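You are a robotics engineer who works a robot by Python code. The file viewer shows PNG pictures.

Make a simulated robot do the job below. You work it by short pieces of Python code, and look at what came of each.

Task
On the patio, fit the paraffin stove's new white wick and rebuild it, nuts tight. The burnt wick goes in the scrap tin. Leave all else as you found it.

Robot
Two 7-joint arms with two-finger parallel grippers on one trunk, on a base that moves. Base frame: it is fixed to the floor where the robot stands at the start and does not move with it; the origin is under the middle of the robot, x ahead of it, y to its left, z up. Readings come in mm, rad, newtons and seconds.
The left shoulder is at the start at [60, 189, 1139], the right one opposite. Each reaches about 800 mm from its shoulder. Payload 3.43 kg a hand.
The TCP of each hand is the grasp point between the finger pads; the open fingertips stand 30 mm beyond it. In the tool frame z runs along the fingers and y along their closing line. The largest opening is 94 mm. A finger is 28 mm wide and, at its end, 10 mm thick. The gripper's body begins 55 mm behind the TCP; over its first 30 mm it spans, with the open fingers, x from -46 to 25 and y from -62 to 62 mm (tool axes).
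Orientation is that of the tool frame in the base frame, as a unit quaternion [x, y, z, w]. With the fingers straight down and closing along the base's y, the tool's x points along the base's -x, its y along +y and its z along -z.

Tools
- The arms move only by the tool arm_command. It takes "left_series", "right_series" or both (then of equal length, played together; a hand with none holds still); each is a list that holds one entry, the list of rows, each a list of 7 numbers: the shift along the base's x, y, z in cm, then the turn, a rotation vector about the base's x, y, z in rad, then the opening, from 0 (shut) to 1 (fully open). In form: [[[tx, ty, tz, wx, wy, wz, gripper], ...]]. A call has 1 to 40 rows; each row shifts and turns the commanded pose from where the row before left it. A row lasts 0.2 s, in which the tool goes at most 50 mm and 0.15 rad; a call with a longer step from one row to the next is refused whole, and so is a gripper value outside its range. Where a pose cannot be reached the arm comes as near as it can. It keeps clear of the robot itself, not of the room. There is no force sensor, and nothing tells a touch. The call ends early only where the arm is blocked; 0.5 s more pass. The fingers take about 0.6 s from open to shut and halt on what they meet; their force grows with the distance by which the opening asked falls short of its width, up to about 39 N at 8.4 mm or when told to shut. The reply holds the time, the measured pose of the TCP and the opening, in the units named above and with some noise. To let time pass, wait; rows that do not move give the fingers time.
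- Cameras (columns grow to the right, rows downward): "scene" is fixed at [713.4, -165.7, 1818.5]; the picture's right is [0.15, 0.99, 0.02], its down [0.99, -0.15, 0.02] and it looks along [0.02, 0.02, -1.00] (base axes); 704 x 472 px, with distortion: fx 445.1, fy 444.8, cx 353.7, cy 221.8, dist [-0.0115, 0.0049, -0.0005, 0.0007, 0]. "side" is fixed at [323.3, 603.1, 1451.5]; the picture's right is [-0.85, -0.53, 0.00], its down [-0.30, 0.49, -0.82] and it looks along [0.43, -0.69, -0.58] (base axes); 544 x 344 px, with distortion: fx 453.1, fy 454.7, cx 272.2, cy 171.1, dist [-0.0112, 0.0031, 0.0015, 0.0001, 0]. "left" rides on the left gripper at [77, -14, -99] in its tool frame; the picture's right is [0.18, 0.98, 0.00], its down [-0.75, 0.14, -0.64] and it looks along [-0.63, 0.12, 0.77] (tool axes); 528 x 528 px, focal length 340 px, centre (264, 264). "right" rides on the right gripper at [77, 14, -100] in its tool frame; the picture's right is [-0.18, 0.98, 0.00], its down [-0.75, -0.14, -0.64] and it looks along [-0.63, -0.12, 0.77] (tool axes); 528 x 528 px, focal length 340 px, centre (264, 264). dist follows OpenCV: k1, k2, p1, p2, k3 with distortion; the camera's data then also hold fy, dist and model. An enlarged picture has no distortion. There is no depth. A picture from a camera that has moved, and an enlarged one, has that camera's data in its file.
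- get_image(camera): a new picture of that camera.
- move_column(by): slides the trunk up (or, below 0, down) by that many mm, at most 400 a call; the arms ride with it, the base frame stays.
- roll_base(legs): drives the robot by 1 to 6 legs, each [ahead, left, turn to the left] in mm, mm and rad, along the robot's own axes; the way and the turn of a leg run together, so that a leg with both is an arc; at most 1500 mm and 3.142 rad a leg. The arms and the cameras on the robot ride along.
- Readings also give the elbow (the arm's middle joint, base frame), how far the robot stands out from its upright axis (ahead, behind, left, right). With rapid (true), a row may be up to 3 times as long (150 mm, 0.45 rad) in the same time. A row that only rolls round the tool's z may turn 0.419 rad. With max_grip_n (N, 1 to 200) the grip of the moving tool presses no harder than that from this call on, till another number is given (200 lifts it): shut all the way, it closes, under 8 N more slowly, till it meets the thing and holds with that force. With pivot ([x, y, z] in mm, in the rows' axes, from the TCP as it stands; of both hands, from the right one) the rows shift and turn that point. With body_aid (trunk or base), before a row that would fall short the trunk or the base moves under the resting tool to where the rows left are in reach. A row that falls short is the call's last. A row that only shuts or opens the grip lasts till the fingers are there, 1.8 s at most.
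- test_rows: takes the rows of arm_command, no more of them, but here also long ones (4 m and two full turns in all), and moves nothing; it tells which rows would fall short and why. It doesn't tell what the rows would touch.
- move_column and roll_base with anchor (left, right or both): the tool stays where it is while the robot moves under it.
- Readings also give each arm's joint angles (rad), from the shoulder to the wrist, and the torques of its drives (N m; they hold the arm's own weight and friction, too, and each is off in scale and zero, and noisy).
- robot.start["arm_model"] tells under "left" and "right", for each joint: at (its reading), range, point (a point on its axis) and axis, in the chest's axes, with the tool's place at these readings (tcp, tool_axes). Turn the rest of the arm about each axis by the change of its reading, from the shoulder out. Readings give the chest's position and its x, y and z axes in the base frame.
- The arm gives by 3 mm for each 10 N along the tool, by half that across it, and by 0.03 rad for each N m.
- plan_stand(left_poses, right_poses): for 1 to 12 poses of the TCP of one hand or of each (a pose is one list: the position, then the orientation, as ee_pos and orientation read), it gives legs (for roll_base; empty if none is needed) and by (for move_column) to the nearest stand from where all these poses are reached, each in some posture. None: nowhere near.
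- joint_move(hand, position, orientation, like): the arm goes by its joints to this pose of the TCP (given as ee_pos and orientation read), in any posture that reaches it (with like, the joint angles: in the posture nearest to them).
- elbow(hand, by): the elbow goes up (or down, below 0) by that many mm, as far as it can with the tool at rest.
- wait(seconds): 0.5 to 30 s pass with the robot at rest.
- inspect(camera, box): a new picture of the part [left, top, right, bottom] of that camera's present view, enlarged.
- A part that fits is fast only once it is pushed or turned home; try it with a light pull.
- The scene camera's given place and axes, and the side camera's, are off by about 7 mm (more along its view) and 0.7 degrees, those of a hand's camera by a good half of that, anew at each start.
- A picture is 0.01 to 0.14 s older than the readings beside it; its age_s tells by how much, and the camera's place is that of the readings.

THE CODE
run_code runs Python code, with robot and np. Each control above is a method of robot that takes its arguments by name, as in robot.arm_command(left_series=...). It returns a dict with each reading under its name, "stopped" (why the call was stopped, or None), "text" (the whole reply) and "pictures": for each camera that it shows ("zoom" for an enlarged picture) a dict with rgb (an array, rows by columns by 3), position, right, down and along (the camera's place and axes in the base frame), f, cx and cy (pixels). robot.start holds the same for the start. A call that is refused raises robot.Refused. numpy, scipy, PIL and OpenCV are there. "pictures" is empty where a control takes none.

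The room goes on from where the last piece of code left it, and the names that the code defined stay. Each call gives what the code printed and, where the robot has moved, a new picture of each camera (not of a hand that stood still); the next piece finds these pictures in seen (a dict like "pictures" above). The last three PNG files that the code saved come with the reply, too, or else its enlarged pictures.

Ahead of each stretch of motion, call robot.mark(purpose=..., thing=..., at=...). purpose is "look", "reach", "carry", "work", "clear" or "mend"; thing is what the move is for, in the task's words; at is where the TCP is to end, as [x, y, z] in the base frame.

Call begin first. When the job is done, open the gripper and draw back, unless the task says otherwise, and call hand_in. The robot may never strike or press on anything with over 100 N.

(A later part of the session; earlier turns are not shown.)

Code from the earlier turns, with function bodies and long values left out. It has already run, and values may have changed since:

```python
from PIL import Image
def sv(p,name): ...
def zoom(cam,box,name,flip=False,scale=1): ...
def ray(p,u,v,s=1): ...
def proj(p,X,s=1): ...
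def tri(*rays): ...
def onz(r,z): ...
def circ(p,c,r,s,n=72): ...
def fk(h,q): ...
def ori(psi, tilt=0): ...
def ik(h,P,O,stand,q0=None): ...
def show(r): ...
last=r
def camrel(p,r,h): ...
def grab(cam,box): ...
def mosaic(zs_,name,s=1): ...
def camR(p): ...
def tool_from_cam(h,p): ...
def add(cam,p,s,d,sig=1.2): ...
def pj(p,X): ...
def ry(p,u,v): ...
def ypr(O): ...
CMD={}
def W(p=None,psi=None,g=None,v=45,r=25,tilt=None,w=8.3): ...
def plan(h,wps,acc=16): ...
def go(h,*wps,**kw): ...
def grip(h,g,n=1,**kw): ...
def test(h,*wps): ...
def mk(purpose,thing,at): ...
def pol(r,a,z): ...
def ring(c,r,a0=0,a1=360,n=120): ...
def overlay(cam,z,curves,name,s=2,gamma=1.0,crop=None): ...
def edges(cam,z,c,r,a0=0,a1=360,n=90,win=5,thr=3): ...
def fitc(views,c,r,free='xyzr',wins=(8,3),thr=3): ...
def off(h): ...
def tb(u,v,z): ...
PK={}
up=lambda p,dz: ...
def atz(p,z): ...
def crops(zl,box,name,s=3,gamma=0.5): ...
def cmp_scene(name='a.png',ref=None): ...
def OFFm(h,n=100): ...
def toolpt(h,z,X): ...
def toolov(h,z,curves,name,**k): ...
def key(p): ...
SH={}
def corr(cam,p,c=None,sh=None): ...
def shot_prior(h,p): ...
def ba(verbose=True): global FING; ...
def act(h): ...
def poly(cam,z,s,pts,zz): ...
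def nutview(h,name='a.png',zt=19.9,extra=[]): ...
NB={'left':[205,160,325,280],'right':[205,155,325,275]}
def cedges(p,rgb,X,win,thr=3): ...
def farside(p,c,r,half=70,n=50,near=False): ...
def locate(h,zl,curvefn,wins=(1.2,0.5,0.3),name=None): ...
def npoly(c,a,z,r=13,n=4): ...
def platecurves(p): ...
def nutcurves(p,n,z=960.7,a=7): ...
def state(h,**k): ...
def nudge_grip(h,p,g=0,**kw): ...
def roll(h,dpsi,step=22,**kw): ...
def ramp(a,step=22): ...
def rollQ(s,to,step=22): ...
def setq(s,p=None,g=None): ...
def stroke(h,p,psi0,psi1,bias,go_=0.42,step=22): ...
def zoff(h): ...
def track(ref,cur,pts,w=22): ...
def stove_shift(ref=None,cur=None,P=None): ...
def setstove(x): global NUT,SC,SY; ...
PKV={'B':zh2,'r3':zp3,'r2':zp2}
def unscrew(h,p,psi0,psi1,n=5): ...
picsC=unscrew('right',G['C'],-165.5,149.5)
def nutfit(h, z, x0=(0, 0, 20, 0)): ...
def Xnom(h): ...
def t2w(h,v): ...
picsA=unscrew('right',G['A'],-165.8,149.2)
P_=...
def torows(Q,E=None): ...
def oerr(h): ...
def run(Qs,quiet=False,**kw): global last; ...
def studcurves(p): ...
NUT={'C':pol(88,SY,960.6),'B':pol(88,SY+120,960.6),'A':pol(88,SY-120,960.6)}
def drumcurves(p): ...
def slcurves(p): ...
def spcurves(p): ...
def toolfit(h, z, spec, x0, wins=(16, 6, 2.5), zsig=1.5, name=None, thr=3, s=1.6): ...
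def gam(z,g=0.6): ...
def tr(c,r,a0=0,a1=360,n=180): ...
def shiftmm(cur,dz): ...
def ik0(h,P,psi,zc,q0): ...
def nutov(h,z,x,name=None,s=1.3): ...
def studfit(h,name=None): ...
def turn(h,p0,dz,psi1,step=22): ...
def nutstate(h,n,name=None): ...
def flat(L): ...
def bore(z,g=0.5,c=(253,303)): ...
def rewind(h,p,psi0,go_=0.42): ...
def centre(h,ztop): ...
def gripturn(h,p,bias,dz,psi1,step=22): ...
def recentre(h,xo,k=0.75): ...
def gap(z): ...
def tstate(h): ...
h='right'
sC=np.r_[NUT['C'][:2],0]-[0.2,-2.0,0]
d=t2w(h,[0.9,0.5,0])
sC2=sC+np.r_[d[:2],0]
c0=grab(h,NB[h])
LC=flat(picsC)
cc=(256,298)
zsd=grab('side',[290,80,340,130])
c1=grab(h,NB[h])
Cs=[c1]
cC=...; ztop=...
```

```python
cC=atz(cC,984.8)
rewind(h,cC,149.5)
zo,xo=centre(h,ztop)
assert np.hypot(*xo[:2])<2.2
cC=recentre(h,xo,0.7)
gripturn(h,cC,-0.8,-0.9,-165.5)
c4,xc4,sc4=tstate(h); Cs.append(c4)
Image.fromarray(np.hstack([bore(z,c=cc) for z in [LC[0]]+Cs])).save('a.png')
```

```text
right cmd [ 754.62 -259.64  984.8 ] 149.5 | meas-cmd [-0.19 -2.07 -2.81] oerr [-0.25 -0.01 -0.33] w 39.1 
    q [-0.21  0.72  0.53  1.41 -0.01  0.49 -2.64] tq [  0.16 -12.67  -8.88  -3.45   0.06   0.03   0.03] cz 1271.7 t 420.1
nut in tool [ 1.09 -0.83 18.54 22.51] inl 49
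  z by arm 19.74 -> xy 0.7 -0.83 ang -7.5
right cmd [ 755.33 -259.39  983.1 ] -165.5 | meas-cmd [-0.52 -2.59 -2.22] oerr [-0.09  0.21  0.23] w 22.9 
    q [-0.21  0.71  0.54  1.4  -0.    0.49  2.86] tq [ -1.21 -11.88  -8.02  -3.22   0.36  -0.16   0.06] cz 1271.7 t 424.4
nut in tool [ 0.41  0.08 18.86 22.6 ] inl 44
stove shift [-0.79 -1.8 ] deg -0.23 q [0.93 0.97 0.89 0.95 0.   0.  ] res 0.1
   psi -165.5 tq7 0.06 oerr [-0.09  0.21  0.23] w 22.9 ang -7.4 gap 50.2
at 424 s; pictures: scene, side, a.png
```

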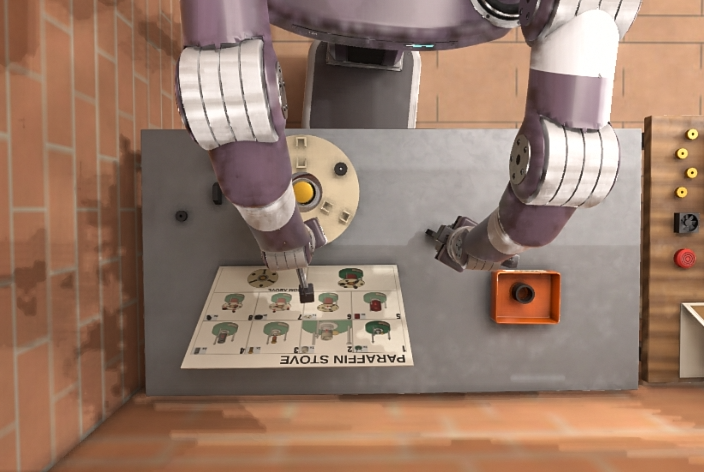

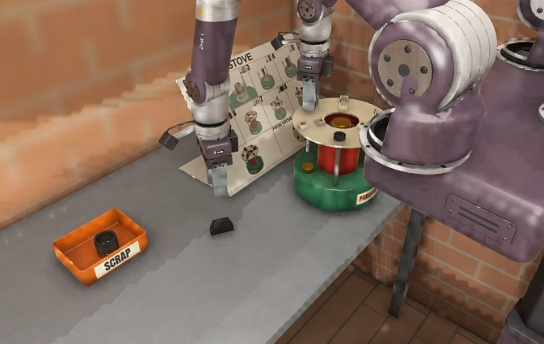

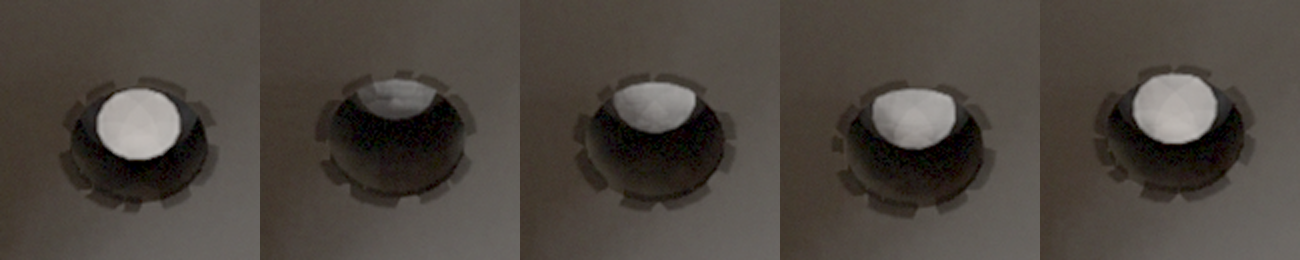

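```python
cC=atz(CMD[h]['p'],984.2)
rewind(h,cC,59.5)
zo,xo=centre(h,961.4)
assert np.hypot(*xo[:2])<2.2
cC=recentre(h,xo,0.7)
gripturn(h,cC,-0.6,-0.3,-55,step=18)
c5,xc5,sc5=tstate(h); Cs.append(c5)
Image.fromarray(np.hstack([bore(z,c=cc) for z in [LC[0],c4,c5]])).save('a.png')
```

```text
right cmd [ 755.33 -259.39  984.2 ] 59.5 | meas-cmd [ 0.03 -1.72 -3.07] oerr [-0.26  0.15  0.06] w 39.4 
    q [-0.21  0.72  0.54  1.39  0.    0.5  -1.07] tq [  0.01 -13.27  -8.84  -2.94  -0.11   0.13   0.06] cz 1271.7 t 427.8
nut in tool [ 0.7  -0.48 18.54  7.76] inl 47
  z by arm 19.73 -> xy 0.31 -0.48 ang 7.8
right cmd [ 755.51 -259.75  983.3 ] -55.0 | meas-cmd [-0.64 -2.78 -2.38] oerr [-0.18  0.11  0.42] w 22.9 
    q [-0.21  0.71  0.54  1.39  0.01  0.49  0.92] tq [  0.19 -12.36  -8.34  -2.96   0.07   0.05  -0.02] cz 1271.7 t 430.6
nut in tool [-0.27 -0.11 19.19  8.05] inl 38
stove shift [-0.79 -1.77] deg -0.22 q [0.94 0.96 0.78 0.68 0.   0.44] res 0.01
   psi -55.0 tq7 -0.02 oerr [-0.18  0.11  0.42] w 22.9 ang 8.1 gap 35.2
at 431 s; pictures: scene, right, side, a.png
```

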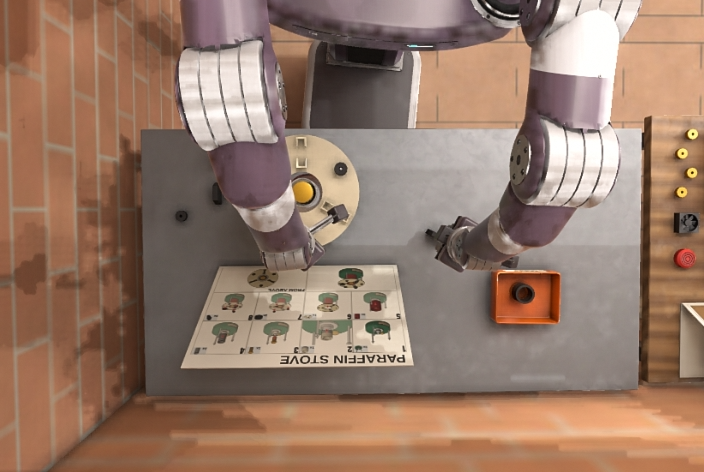

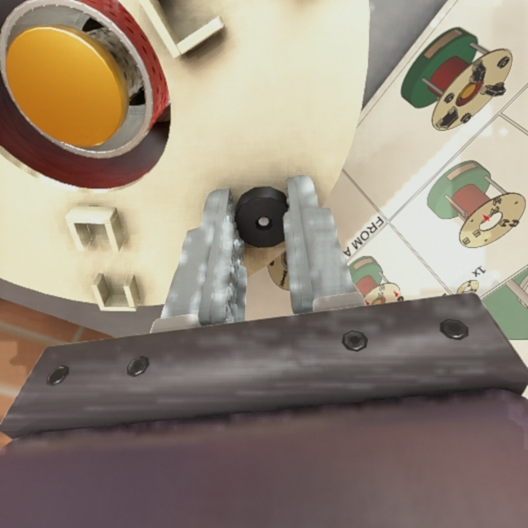

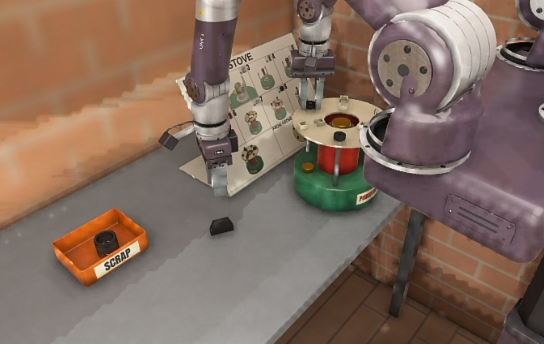

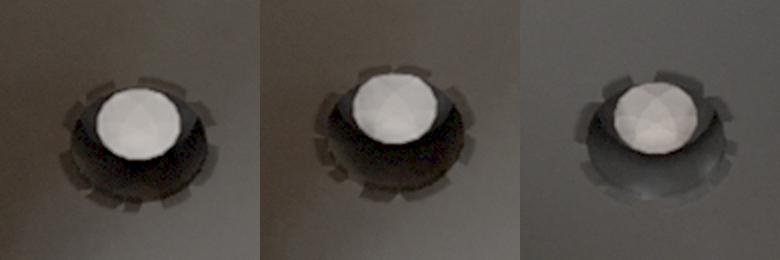

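```python
turn(h,CMD[h]['p'],0,-100,step=14)
c6,xc6,sc6=tstate(h); Cs.append(c6)
Image.fromarray(np.hstack([bore(z,c=cc) for z in [LC[0],c5,c6]])).save('a.png')
```

```text
right cmd [ 755.51 -259.75  983.3 ] -100.0 | meas-cmd [-1.   -2.54 -2.91] oerr [-0.21  0.2   0.11] w 22.9 
    q [-0.21  0.71  0.55  1.4   0.01  0.48  1.71] tq [  0.01 -12.56  -8.29  -2.91   0.13   0.04   0.02] cz 1271.7 t 432.1
nut in tool [-0.13 -0.14 19.    8.58] inl 39
stove shift [-0.78 -1.77] deg -0.21 q [0.94 0.96 0.89 0.94 0.   0.36] res 0.1
   psi -100.0 tq7 0.02 oerr [-0.21  0.2   0.11] w 22.9 ang 8.6 gap 44.4
at 432 s; pictures: scene, right, side, a.png
```

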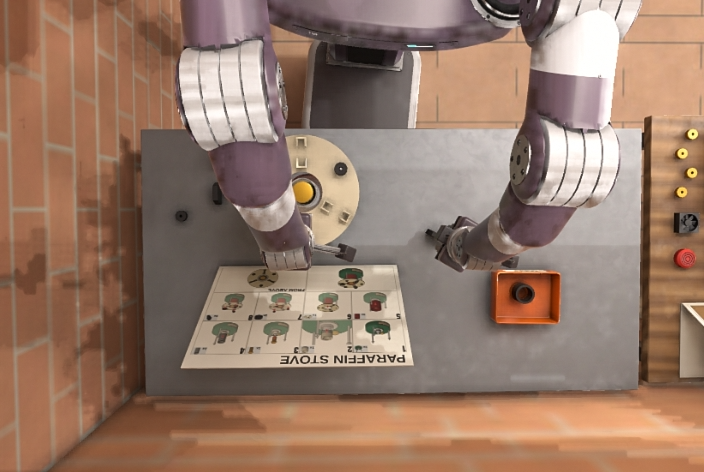

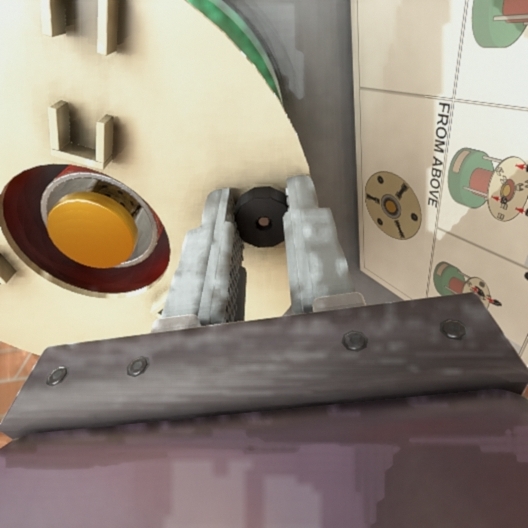

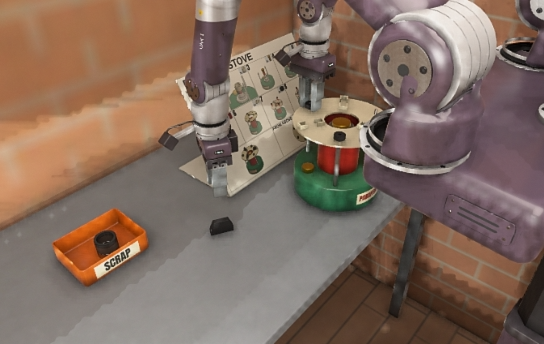

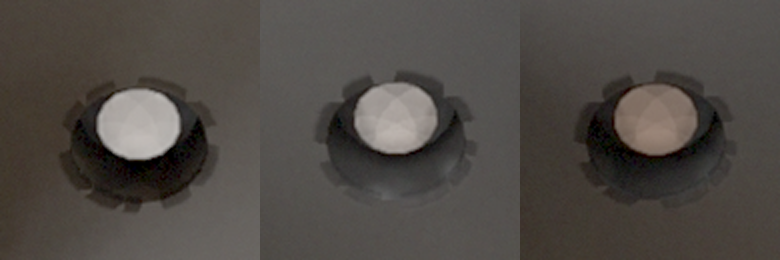

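```python
turn(h,CMD[h]['p'],0,-160,step=16)
c7,xc7,sc7=tstate(h); Cs.append(c7)
Image.fromarray(np.hstack([bore(z,c=cc) for z in [LC[0],c6,c7]])).save('a.png')
```

```text
right cmd [ 755.51 -259.75  983.3 ] -160.0 | meas-cmd [-0.38 -2.21 -2.48] oerr [-0.15  0.05 -0.76] w 23.0 
    q [-0.21  0.71  0.55  1.39 -0.01  0.49  2.75] tq [  0.49 -12.17  -8.32  -3.     0.64  -0.03   0.49] cz 1271.7 t 433.6
nut in tool [-0.01  0.04 18.69  6.02] inl 45
stove shift [-0.78 -1.78] deg -0.22 q [0.94 0.96 0.89 0.95 0.   0.34] res 0.1
   psi -160.0 tq7 0.49 oerr [-0.15  0.05 -0.76] w 23.0 ang 6.0 gap 43.1
at 434 s; pictures: scene, right, side, a.png
```

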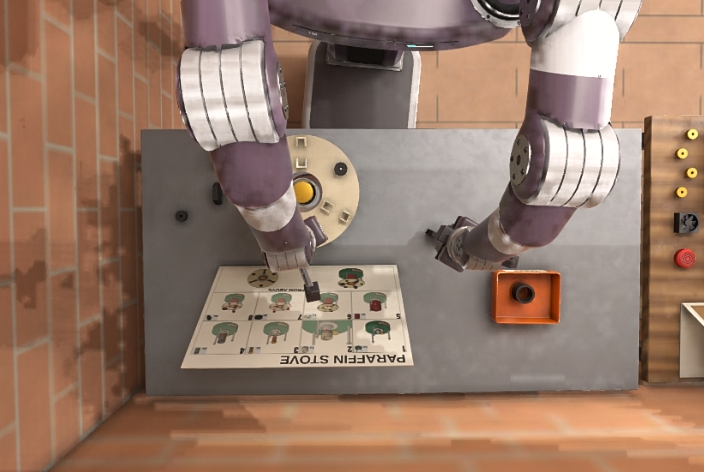

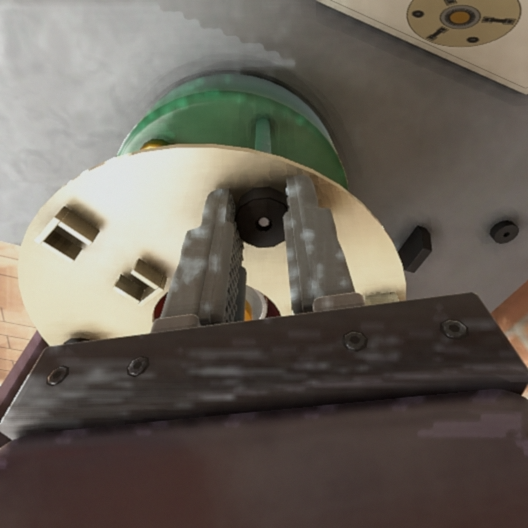

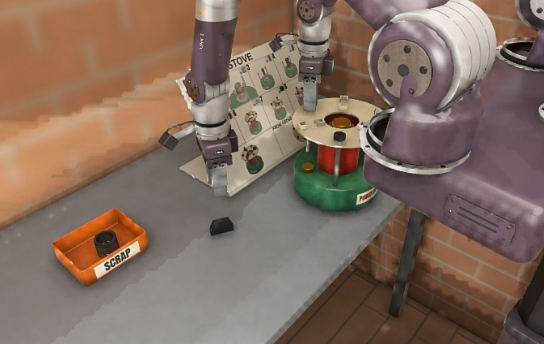

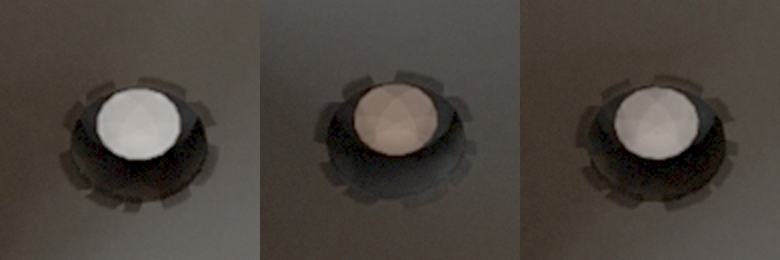

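```python
t=test(h,W(psi=-169,w=5)); print(t)
assert 'every row' in t
turn(h,CMD[h]['p'],0,-169,step=10)
c8,xc8,sc8=tstate(h); Cs.append(c8)
Image.fromarray(np.hstack([bore(z,c=cc) for z in [LC[0],c7,c8]])).save('a.png')
```

```text
every row is in reach
right cmd [ 755.51 -259.75  983.3 ] -169.0 | meas-cmd [-0.46 -3.24 -2.51] oerr [-0.16 -0.04 -0.99] w 23.1 
    q [-0.21  0.72  0.54  1.39 -0.01  0.49  2.91] tq [  0.32 -12.15  -8.36  -2.65   0.64   0.14   0.72] cz 1271.7 t 434.3
nut in tool [-0.14  0.06 18.61  4.28] inl 48
stove shift [-0.78 -1.78] deg -0.22 q [0.94 0.96 0.89 0.95 0.   0.  ] res 0.1
   psi -169.0 tq7 0.72 oerr [-0.16 -0.04 -0.99] w 23.1 ang 4.3 gap 43.4
at 434 s; pictures: scene, right, side, a.png
```

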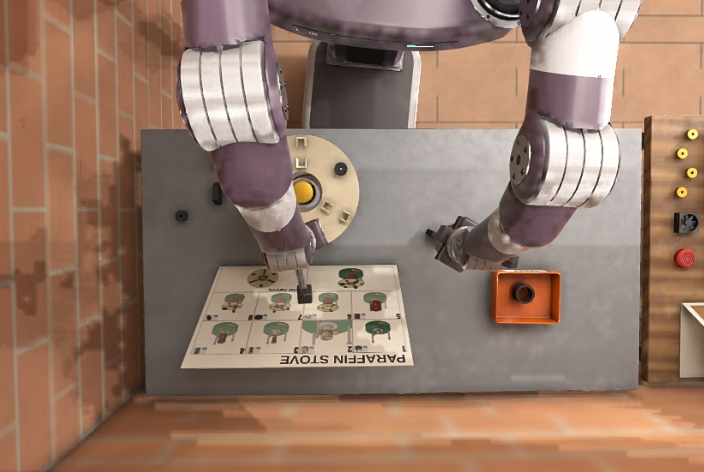

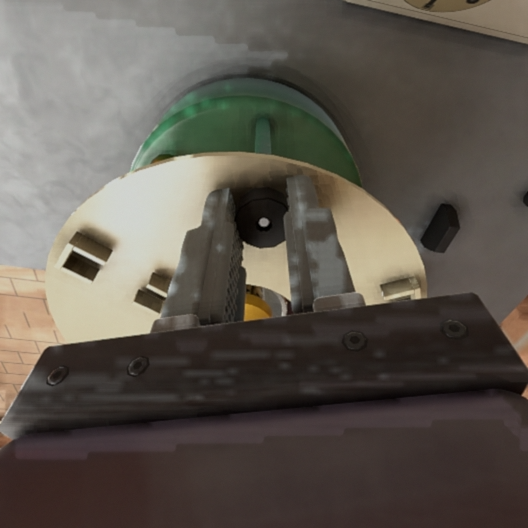

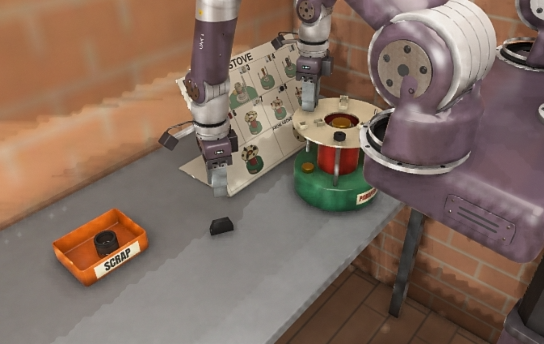

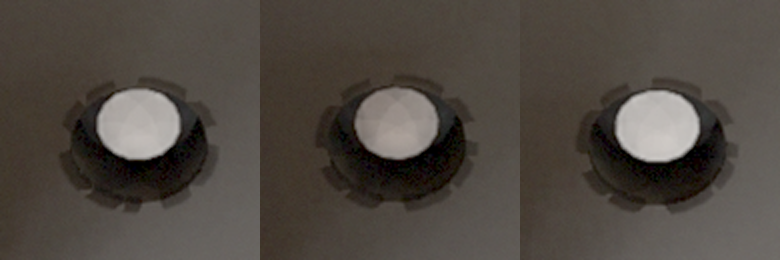

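```python
pr_=CMD[h]['p'].copy(); pA=PK['A'].copy()
mk('clear','nut',atz(pr_,1020))
grip(h,0.45,quiet=True)
wp=[W(atz(pr_,1022),psi=-160,v=25,r=15,w=18),W(atz(pA*0.9+pr_*0.1,1010),psi=-20,r=50,w=18),W(atz(pA,900),psi=15,v=35,w=18)]
Q=plan(h,wp); print(len(Q))
t=robot.test_rows(right_series=[torows(Q)])['text']; print(t); assert 'every row' in t
mk('reach','nut',atz(pA,815))
run({h:Q},rapid=True)
before={hh:np.array(last[hh+'_ee_pos']) for hh in('left','right')}; cz0=last['chest position'][2]
print(before,cz0)
```

```text
18
every row is in reach
right cmd [ 670.56 -551.42  900.  ] 15.0 | meas-cmd [-1.19 -2.26 -2.88] oerr [-0.19  0.01  0.27] w 42.3 
    q [ 0.49  1.04  0.49  1.11  0.    0.5  -0.99] tq [ -0.16 -14.81  -8.49  -3.14  -0.01   0.     0.02] cz 1271.3 t 439.3
{'left': array([811.9,  33.5, 907.9]), 'right': array([ 670.2, -553.5,  897.4])} 1271.3
at 439 s; pictures: scene, right, side
```

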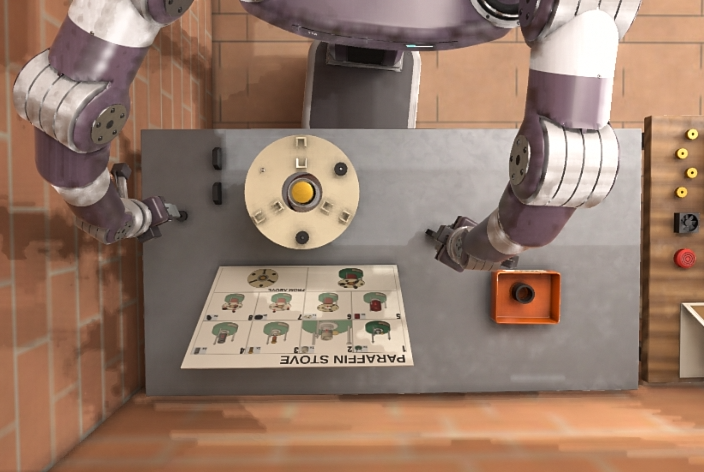

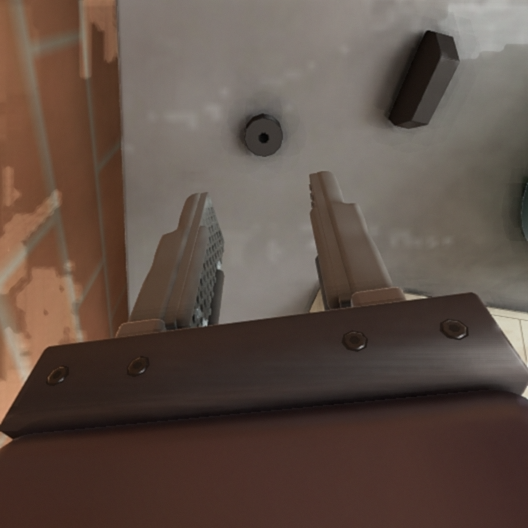

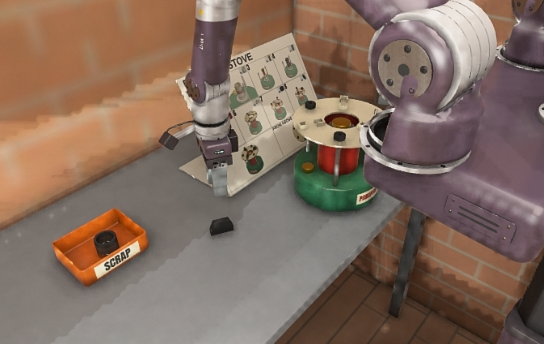

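```python
r=robot.move_column(by=-80); last=r
print(r['text'][:300]); print(r['chest position'],r['left_ee_pos'],r['right_ee_pos'])
for hh in('left','right'):
    print(hh,np.array(r[hh+'_ee_pos'])-before[hh])
    CMD[hh]['p']=CMD[hh]['p']+[0,0,-80]
za_=grab('right',[205,135,325,255]); xA=nutfit('right',za_,x0=(0,0,44,0))
nutov('right',za_,xA,'a.png')
```

```text
clock: 443.6
left_ee_pos: [812.1, 33.6, 847.9]
left_orientation: [0.9, 0.436, 0.0, -0.001]
left_gripper_width: 37.6
left_joint angles: [0.03, 0.902, 0.565, 1.375, -0.005, 0.297, -2.018]
left_joint torques: [-0.02, -15.85, -7.37, -2.03, 0.14, -0.05, 0.09]
left_elbow: [701.1, 58.1, 1299.2]
right_ee_po
[318.5, -49.5, 1221.4] [812.1, 33.6, 847.9] [670.9, -552.8, 835.0]
left [  0.2   0.1 -60. ]
right [  0.7   0.7 -62.4]
Traceback (most recent call last):
  File "code138", line 7, in <module>
    za_=grab('right',[205,135,325,255]); xA=nutfit('right',za_,x0=(0,0,44,0))
                                            ~~~~~~^^^^^^^^^^^^^^^^^^^^^^^^^^^
  File "code45", line 28, in nutfit
    s=least_squares(f,x,loss='cauchy',f_scale=1); x=s.x
  File "code45", line 27, in f
    def f(y): return np.r_[np.concatenate([np.sum((pj(p,X[i])-e[:,3:5])*e[:,5:7],1) for X,i,e in zip(allc(y),idx,E) if len(i)]),(y[2]-x0[2])/2]
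                           ~~~~~~~~~~~~~~^^^^^^^^^^^^^^^^^^^^^^^^^^^^^^^^^^^^^^^^^^^^^^^^^^^^^^^^^^^^^^^^^^^^^^^^^^^^^^^^^^^^^^
ValueError: need at least one array to concatenate
at 444 s; pictures: scene, right, left, side, 768_zoom.png
```

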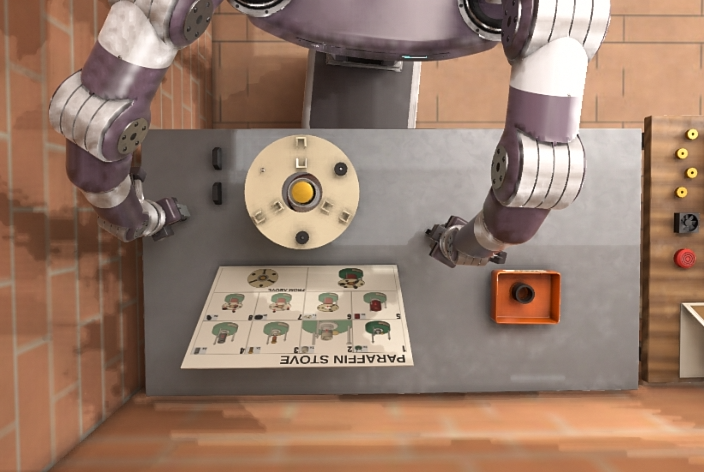

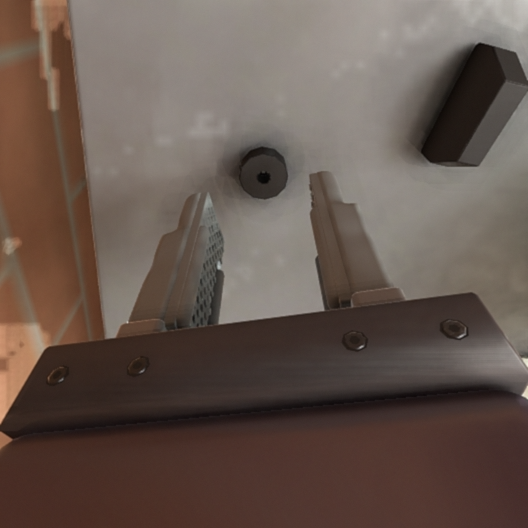

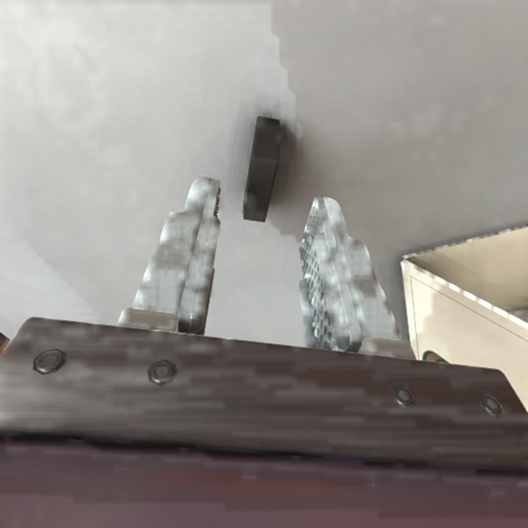

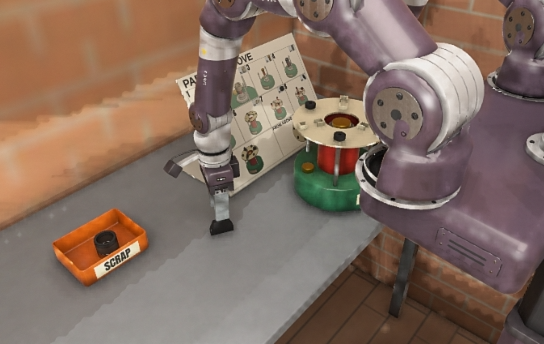

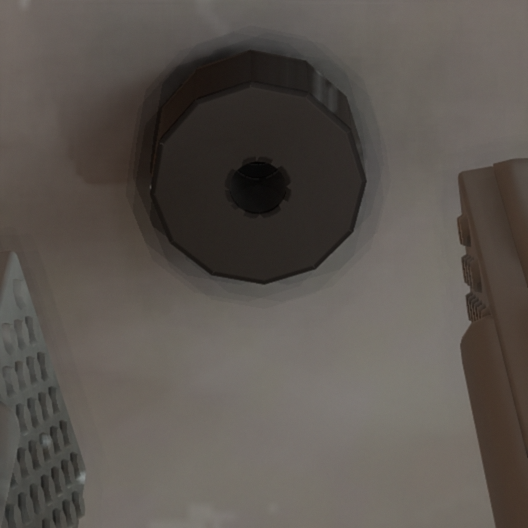

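```python
print(r['text']); print(r['stopped'])
```

```text
clock: 443.6
left_ee_pos: [812.1, 33.6, 847.9]
left_orientation: [0.9, 0.436, 0.0, -0.001]
left_gripper_width: 37.6
left_joint angles: [0.03, 0.902, 0.565, 1.375, -0.005, 0.297, -2.018]
left_joint torques: [-0.02, -15.85, -7.37, -2.03, 0.14, -0.05, 0.09]
left_elbow: [701.1, 58.1, 1299.2]
right_ee_pos: [670.9, -552.8, 835.0]
right_orientation: [-0.128, 0.992, 0.002, 0.0]
right_gripper_width: 42.3
right_joint angles: [0.487, 1.098, 0.433, 1.129, 0.002, 0.483, -0.993]
right_joint torques: [0.16, -14.4, -8.78, -3.18, -0.01, 0.07, 0.03]
right_elbow: [554.7, -449.2, 1264.2]
right hand out of reach, approached as far as the arm can: row 1
trunk travel left (down, up): [-792.0, 198.0]
robot x, y, heading: [318.5, -49.9, -0.244]
stands out: [519.0, 242.0, 302.0, 457.0]
chest position: [318.5, -49.5, 1221.4]
chest axes: [[0.9698, -0.2439, -0.0011], [0.2439, 0.9698, 0.0003], [0.001, -0.0006, 1.0]]
None
at 444 s; pictures: none, as the robot has not moved
```

```python
CMD['left']['p'][2]=910-60.0; CMD['right']['p'][2]=900-62.4
za_=grab('right',[205,115,325,235]); xA=nutfit('right',za_,x0=(0,0,61,0))
nutov('right',za_,xA,'a.png')
for hh in('left','right'):
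    p=robot.get_image(camera=hh)['pictures'][hh]; print(hh,tool_from_cam(hh,p)[0],CMD[hh], np.degrees(oerr(hh)))
pkA=flat([PKV['A']])[0]; nutfit('right',pkA,x0=(0,0,21,0))
```

```text
nut in tool [ 0.2   0.09 62.88 22.09] inl 40
left [813.05  35.1  845.88] {'p': array([810.64,  34.14, 850.  ]), 'psi': np.float64(-128.2), 'tilt': np.float64(0.0), 'g': np.float64(0.4)} [0.09 0.1  0.15]
right [ 669.3  -553.18  835.21] {'p': array([ 670.56, -551.42,  837.6 ]), 'psi': np.float64(15.0), 'tilt': np.float64(0.0), 'g': np.float64(0.45)} [-0.19  0.01  0.27]
nut in tool [ 0.39  0.04 19.49 22.5 ] inl 42
at 444 s; pictures: a.png
```

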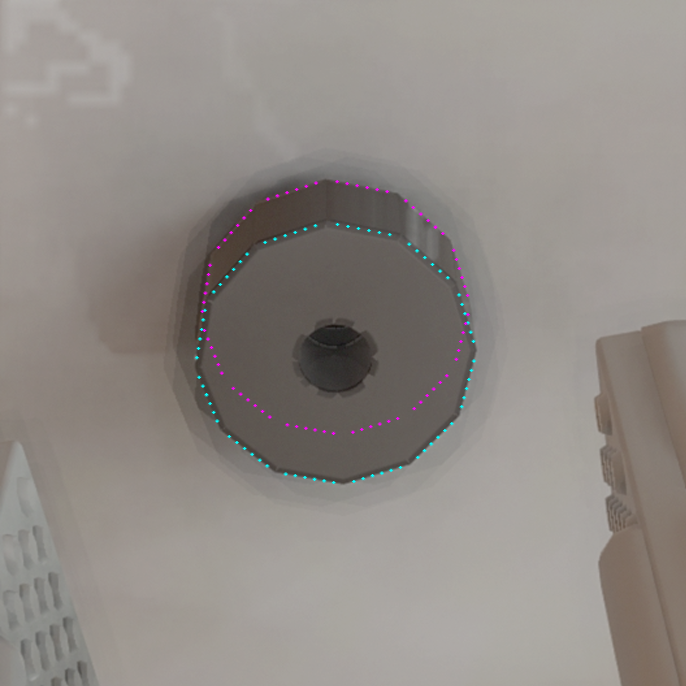

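```python
h='right'
mk('reach','nut',atz(pA,795))
go(h,W(atz(pA,818),v=15))
zo_=zoff(h); print(zo_)
assert abs(zo_+2.5)<3
pA2=atz(pA+np.r_[t2w(h,[0.3,0.1,0])[:2],0],793.2-zo_)
go(h,W(pA2,v=10))
za_=grab(h,NB[h]); xA=nutfit(h,za_); nutov(h,za_,xA,'a.png')
```

```text
right cmd [ 670.56 -551.42  818.  ] 15.0 | meas-cmd [-0.36 -1.25 -0.84] oerr [-0.22  0.07  0.22] w 42.3 
    q [ 0.48  1.16  0.43  1.08  0.    0.47 -0.99] tq [  0.28 -14.97  -8.24  -2.76  -0.03  -0.04   0.03] cz 1221.5 t 444.5
-0.8418085117355076
right cmd [ 670.24 -551.4   794.04] 15.0 | meas-cmd [-0.01 -2.54 -1.71] oerr [-0.23  0.05  0.25] w 42.3 
    q [ 0.49  1.24  0.41  1.02  0.    0.47 -0.99] tq [  0.4  -15.21  -7.94  -2.65  -0.03  -0.03   0.04] cz 1221.4 t 445.5
nut in tool [ 0.59  0.34 19.4  21.87] inl 45
at 446 s; pictures: scene, right, side, a.png
```

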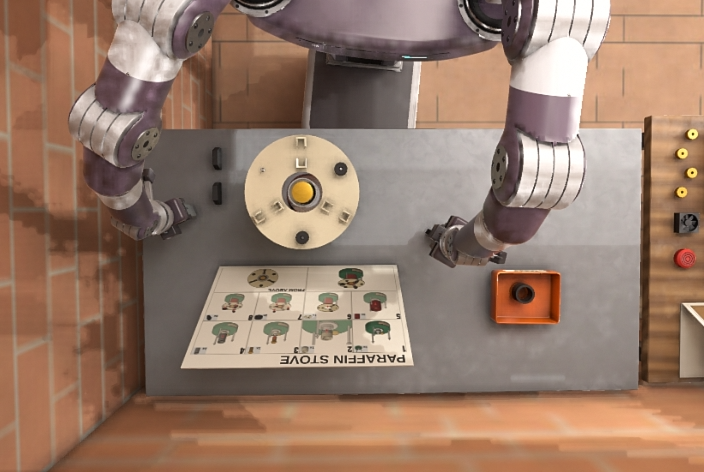

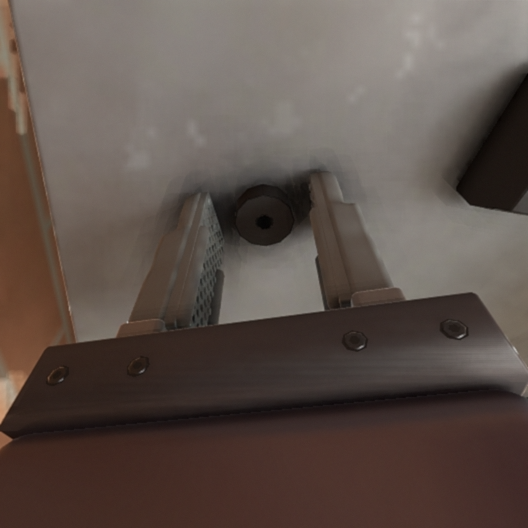

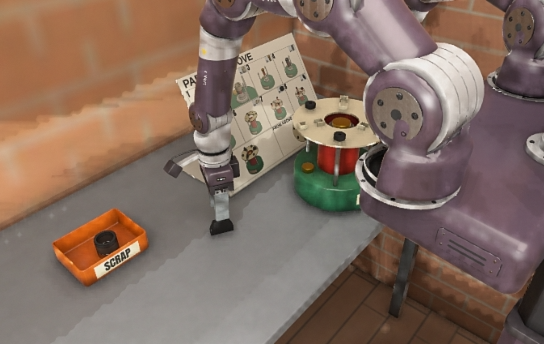

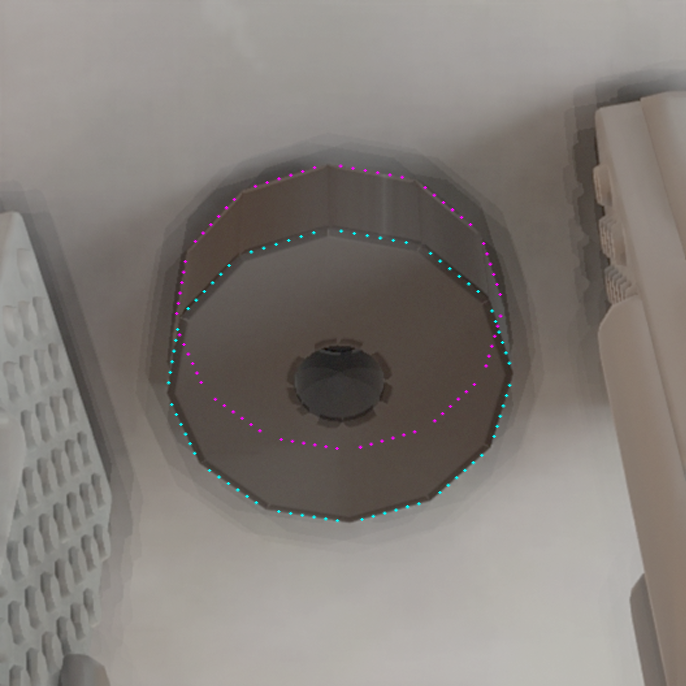

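```python
x=stove_shift(P=P_); setstove(x); print(NUT)
pA3=pA2+np.r_[t2w(h,[0.6,0.3,0])[:2],0]
nudge_grip(h,pA3)
xA=nutfit(h,grab(h,NB[h]))
sA=np.r_[NUT['A'][:2],0]-[0.0,-1.8,0]
wp=[W(atz(pA3,880),psi=40,v=30,r=30),W(atz(pA3*0.7+sA*0.3,1022),psi=95,r=50),W(atz(sA,1022),psi=149,r=10),W(atz(sA,1012),v=8)]
t=test(h,*wp); print(t)
assert last['right_gripper_width']>22 and 'every row' in t
mk('carry','nut',atz(sA,986))
go(h,*wp)
def studlook(h,n):
    z=grab(h,[205,120,325,240]); x=nutfit(h,grab(h,NB[h]))
    tt=studfit(h,'b.png'); b=tt(atz(NUT[n],947.2)); t=tt(atz(NUT[n],959)); print(b,t)
    P,O=tool_from_cam(h,z); SH.pop(key(z),None)
    overlay(h,z,[P+ring(b,4,0,360,24)@O.T,P+ring(t,2.5,0,360,24)@O.T],'a.png',s=1.6,gamma=0.7)
    return z,x,t
za1,xA,tp_=studlook(h,'A')
```

```text
stove shift [-0.78 -1.78] deg -0.22 q [0.94 0.96 0.9  0.95 0.92 0.92] res 0.12
{'C': array([ 754.68, -261.13,  961.1 ]), 'B': array([ 634.85, -166.94,  961.1 ]), 'A': array([ 613.19, -317.82,  961.1 ])}
right cmd [ 669.58 -551.27  794.04] 15.0 | meas-cmd [-0.1  -1.81 -1.59] oerr [-0.25  0.07  0.25] w 23.2 
    q [ 0.49  1.24  0.41  1.02  0.    0.47 -0.99] tq [  0.09 -15.1   -8.52  -2.94  -0.09   0.07   0.07] cz 1221.4 t 446.3
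nut in tool [ 0.36  0.06 18.7  21.9 ] inl 44
every row is in reach
right cmd [ 613.19 -316.02 1012.  ] 149.0 | meas-cmd [-0.03 -2.22 -0.8 ] oerr [-0.13 -0.06  0.3 ] w 23.2 
    q [-0.    0.19  0.64  1.98 -0.01  0.34 -2.83] tq [-0.46 -8.36 -7.14 -2.16 -0.07 -0.04  0.03] cz 1221.4 t 450.8
nut in tool [ 0.03 -0.01 19.21 22.03] inl 46
shot [-0.32 -1.57 -0.46  0.62  1.43 -0.65] n 142 med mm 0.1 tcp [ 613.14 -317.84 1010.56]
[ 0.09 -0.17 63.36] [ 0.07 -0.15 51.56]
at 451 s; pictures: scene, right, side, b.png, a.png
```

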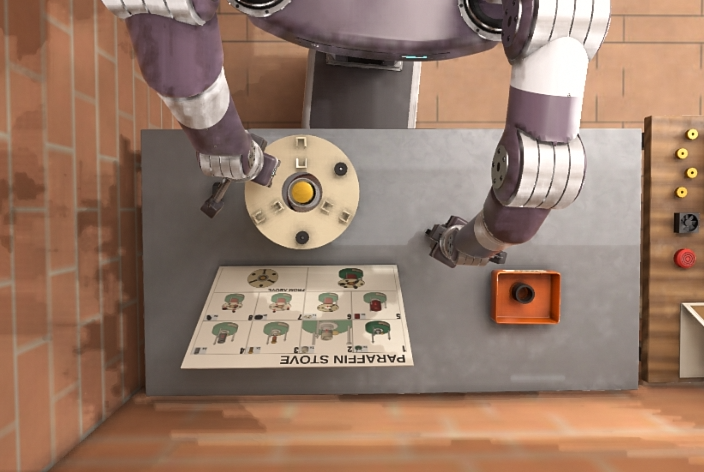

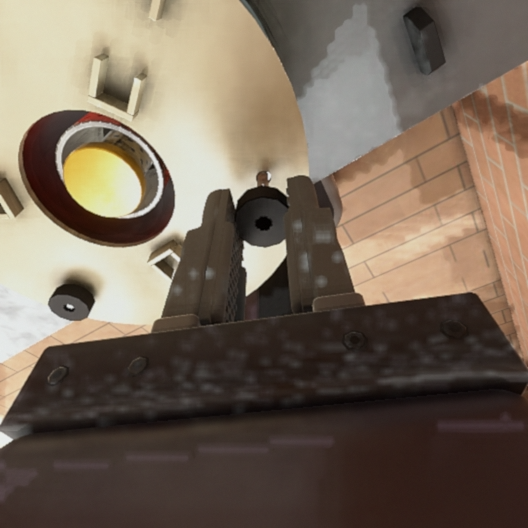

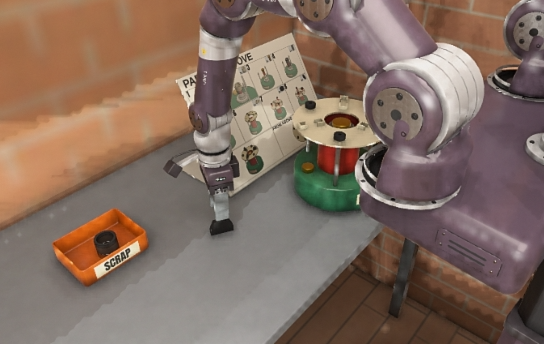

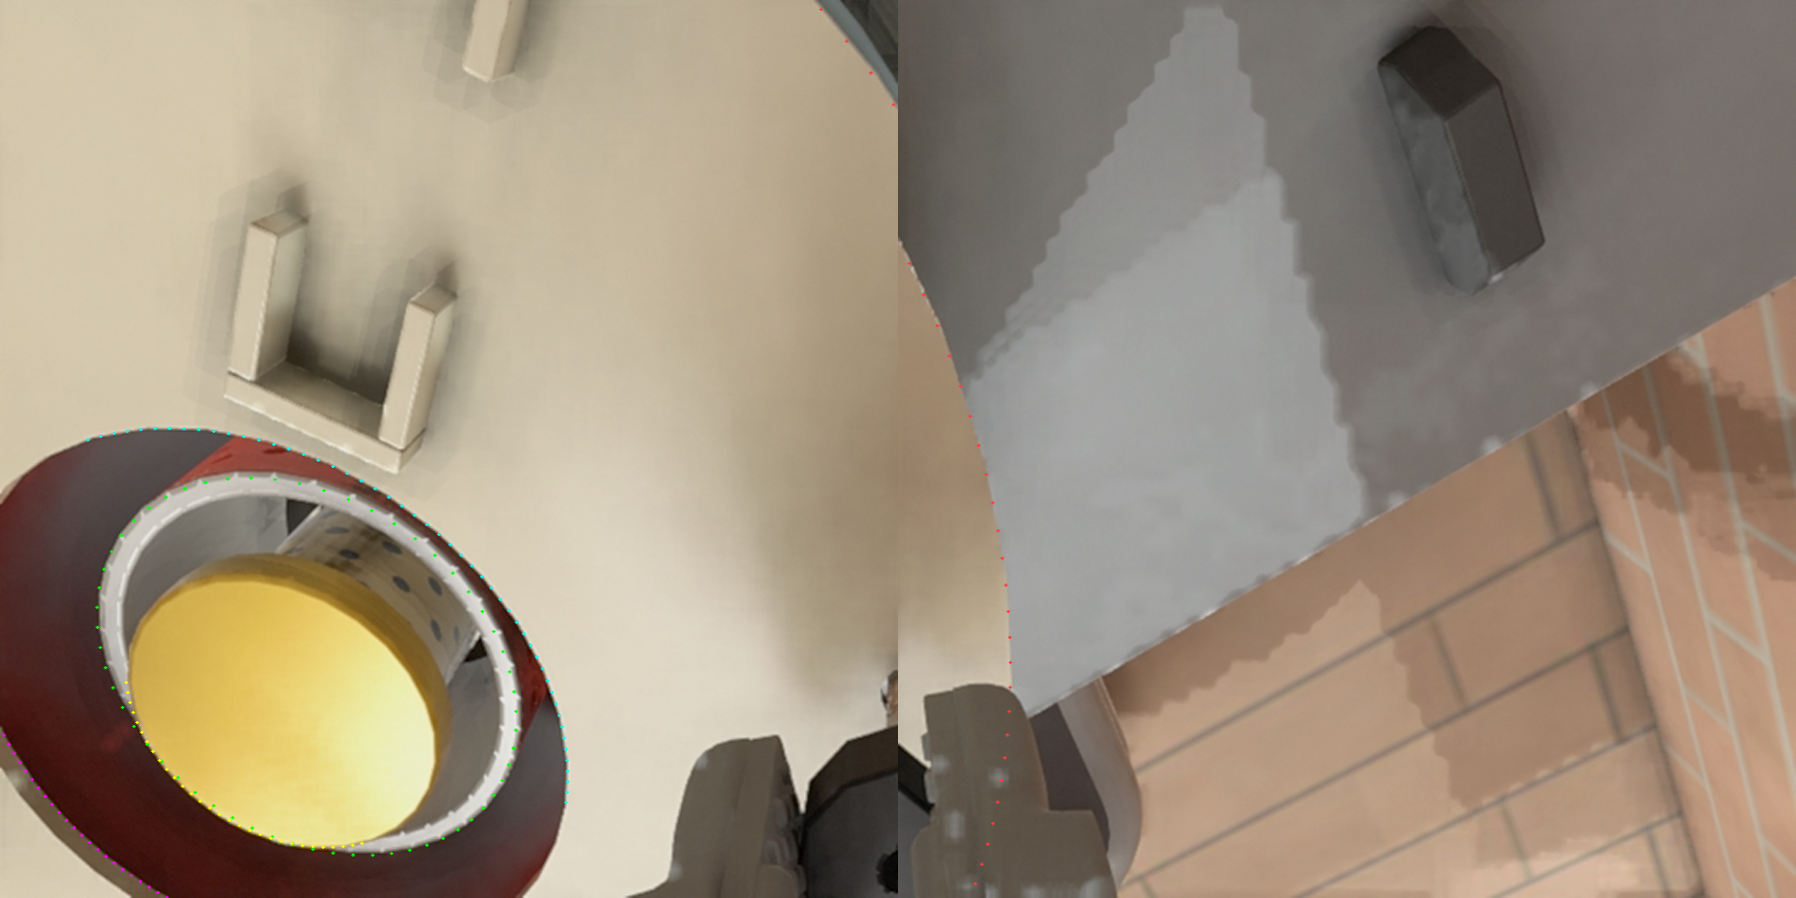

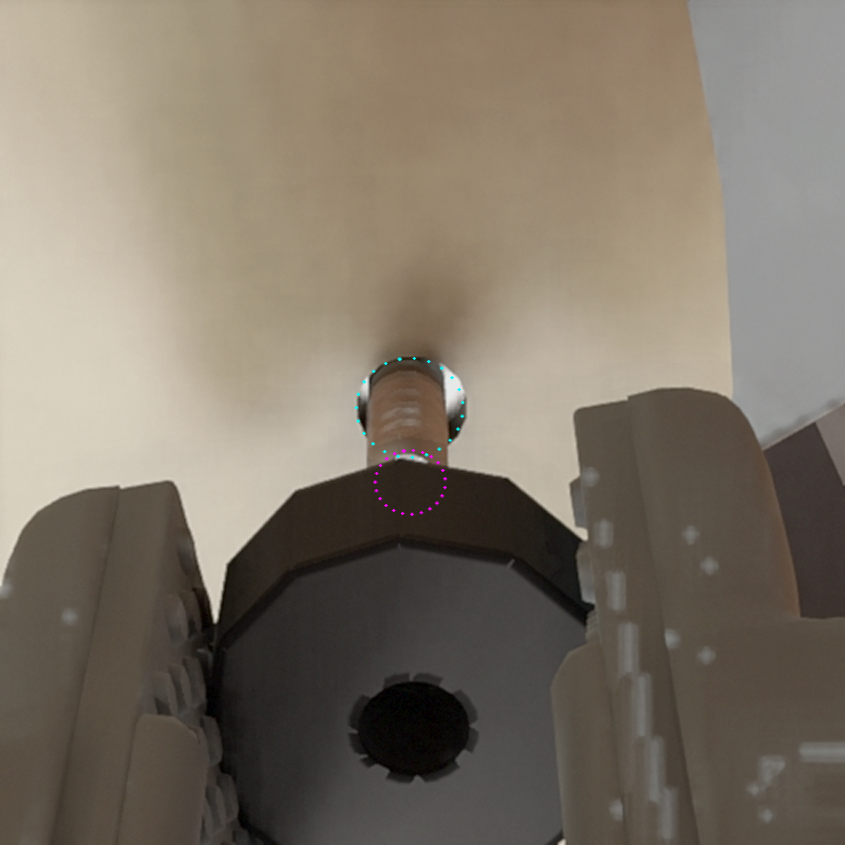

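```python
sA2=sA+np.r_[t2w(h,[0,-0.35,0])[:2],0]
go(h,W(atz(sA2,997),v=7,r=1),W(atz(sA2,983.2),v=3))
a0=grab(h,NB[h]); xA=nutfit(h,a0)
LA=flat(picsA)
Image.fromarray(np.hstack([bore(z,c=cc) for z in [LA[0],c0,a0]])).save('a.png')
Q=np.array([state(h)]+rollQ(state(h),-166,22)); print(robot.test_rows(right_series=[torows(Q)])['text'])
```

```text
right cmd [ 613.37 -315.72  983.2 ] 149.0 | meas-cmd [-0.27 -1.57  1.58] oerr [-0.15 -0.01  0.33] w 23.2 
    q [-0.01  0.26  0.68  1.95 -0.01  0.26 -2.83] tq [ 0.24 -6.81 -5.89 -1.84 -0.12 -0.06  0.06] cz 1221.6 t 452.3
nut in tool [ 0.36  0.05 18.83 22.08] inl 39
every row is in reach
at 452 s; pictures: scene, right, side, a.png
```

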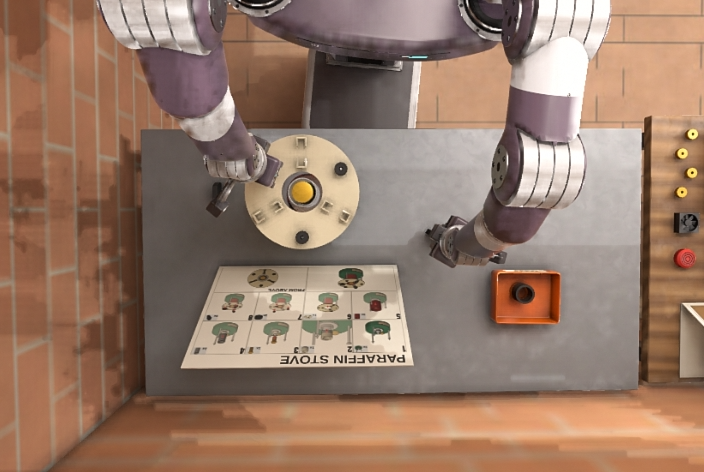

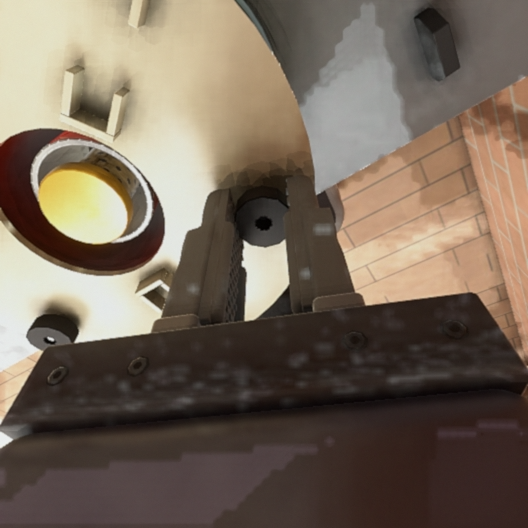

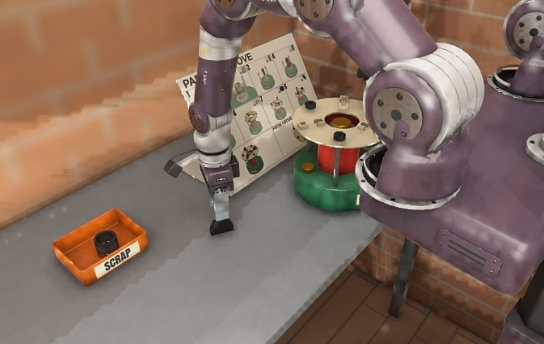

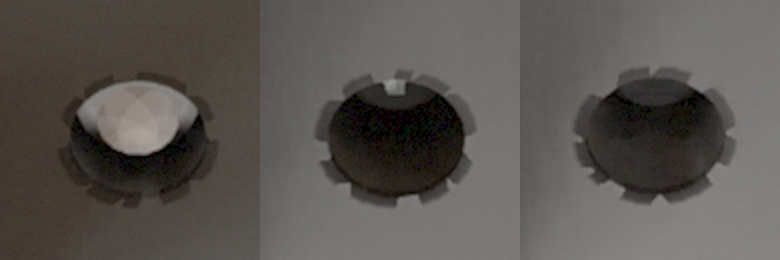

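```python
mk('work','nut',atz(sA2,981))
turn(h,CMD[h]['p'],-0.9,-166)
a1=grab(h,NB[h]); xA=nutfit(h,a1)
Image.fromarray(np.hstack([bore(z,c=cc) for z in [LA[0],a0,a1,c1]])).save('a.png')
x=stove_shift(P=P_)
```

```text
right cmd [ 613.37 -315.72  982.3 ] -166.0 | meas-cmd [ 0.17 -1.82  0.95] oerr [-0.07 -0.09 -0.04] w 23.2 
    q [-0.    0.26  0.68  1.95 -0.01  0.26  2.66] tq [ 0.07 -7.66 -5.98 -1.12 -0.08  0.07  0.04] cz 1221.2 t 456.1
nut in tool [ 0.29  0.07 18.93 -8.07] inl 41
stove shift [-1.01 -1.69] deg -0.39 q [0.9  0.94 0.91 0.95 0.92 0.21] res 0.1
at 456 s; pictures: scene, right, side, a.png
```

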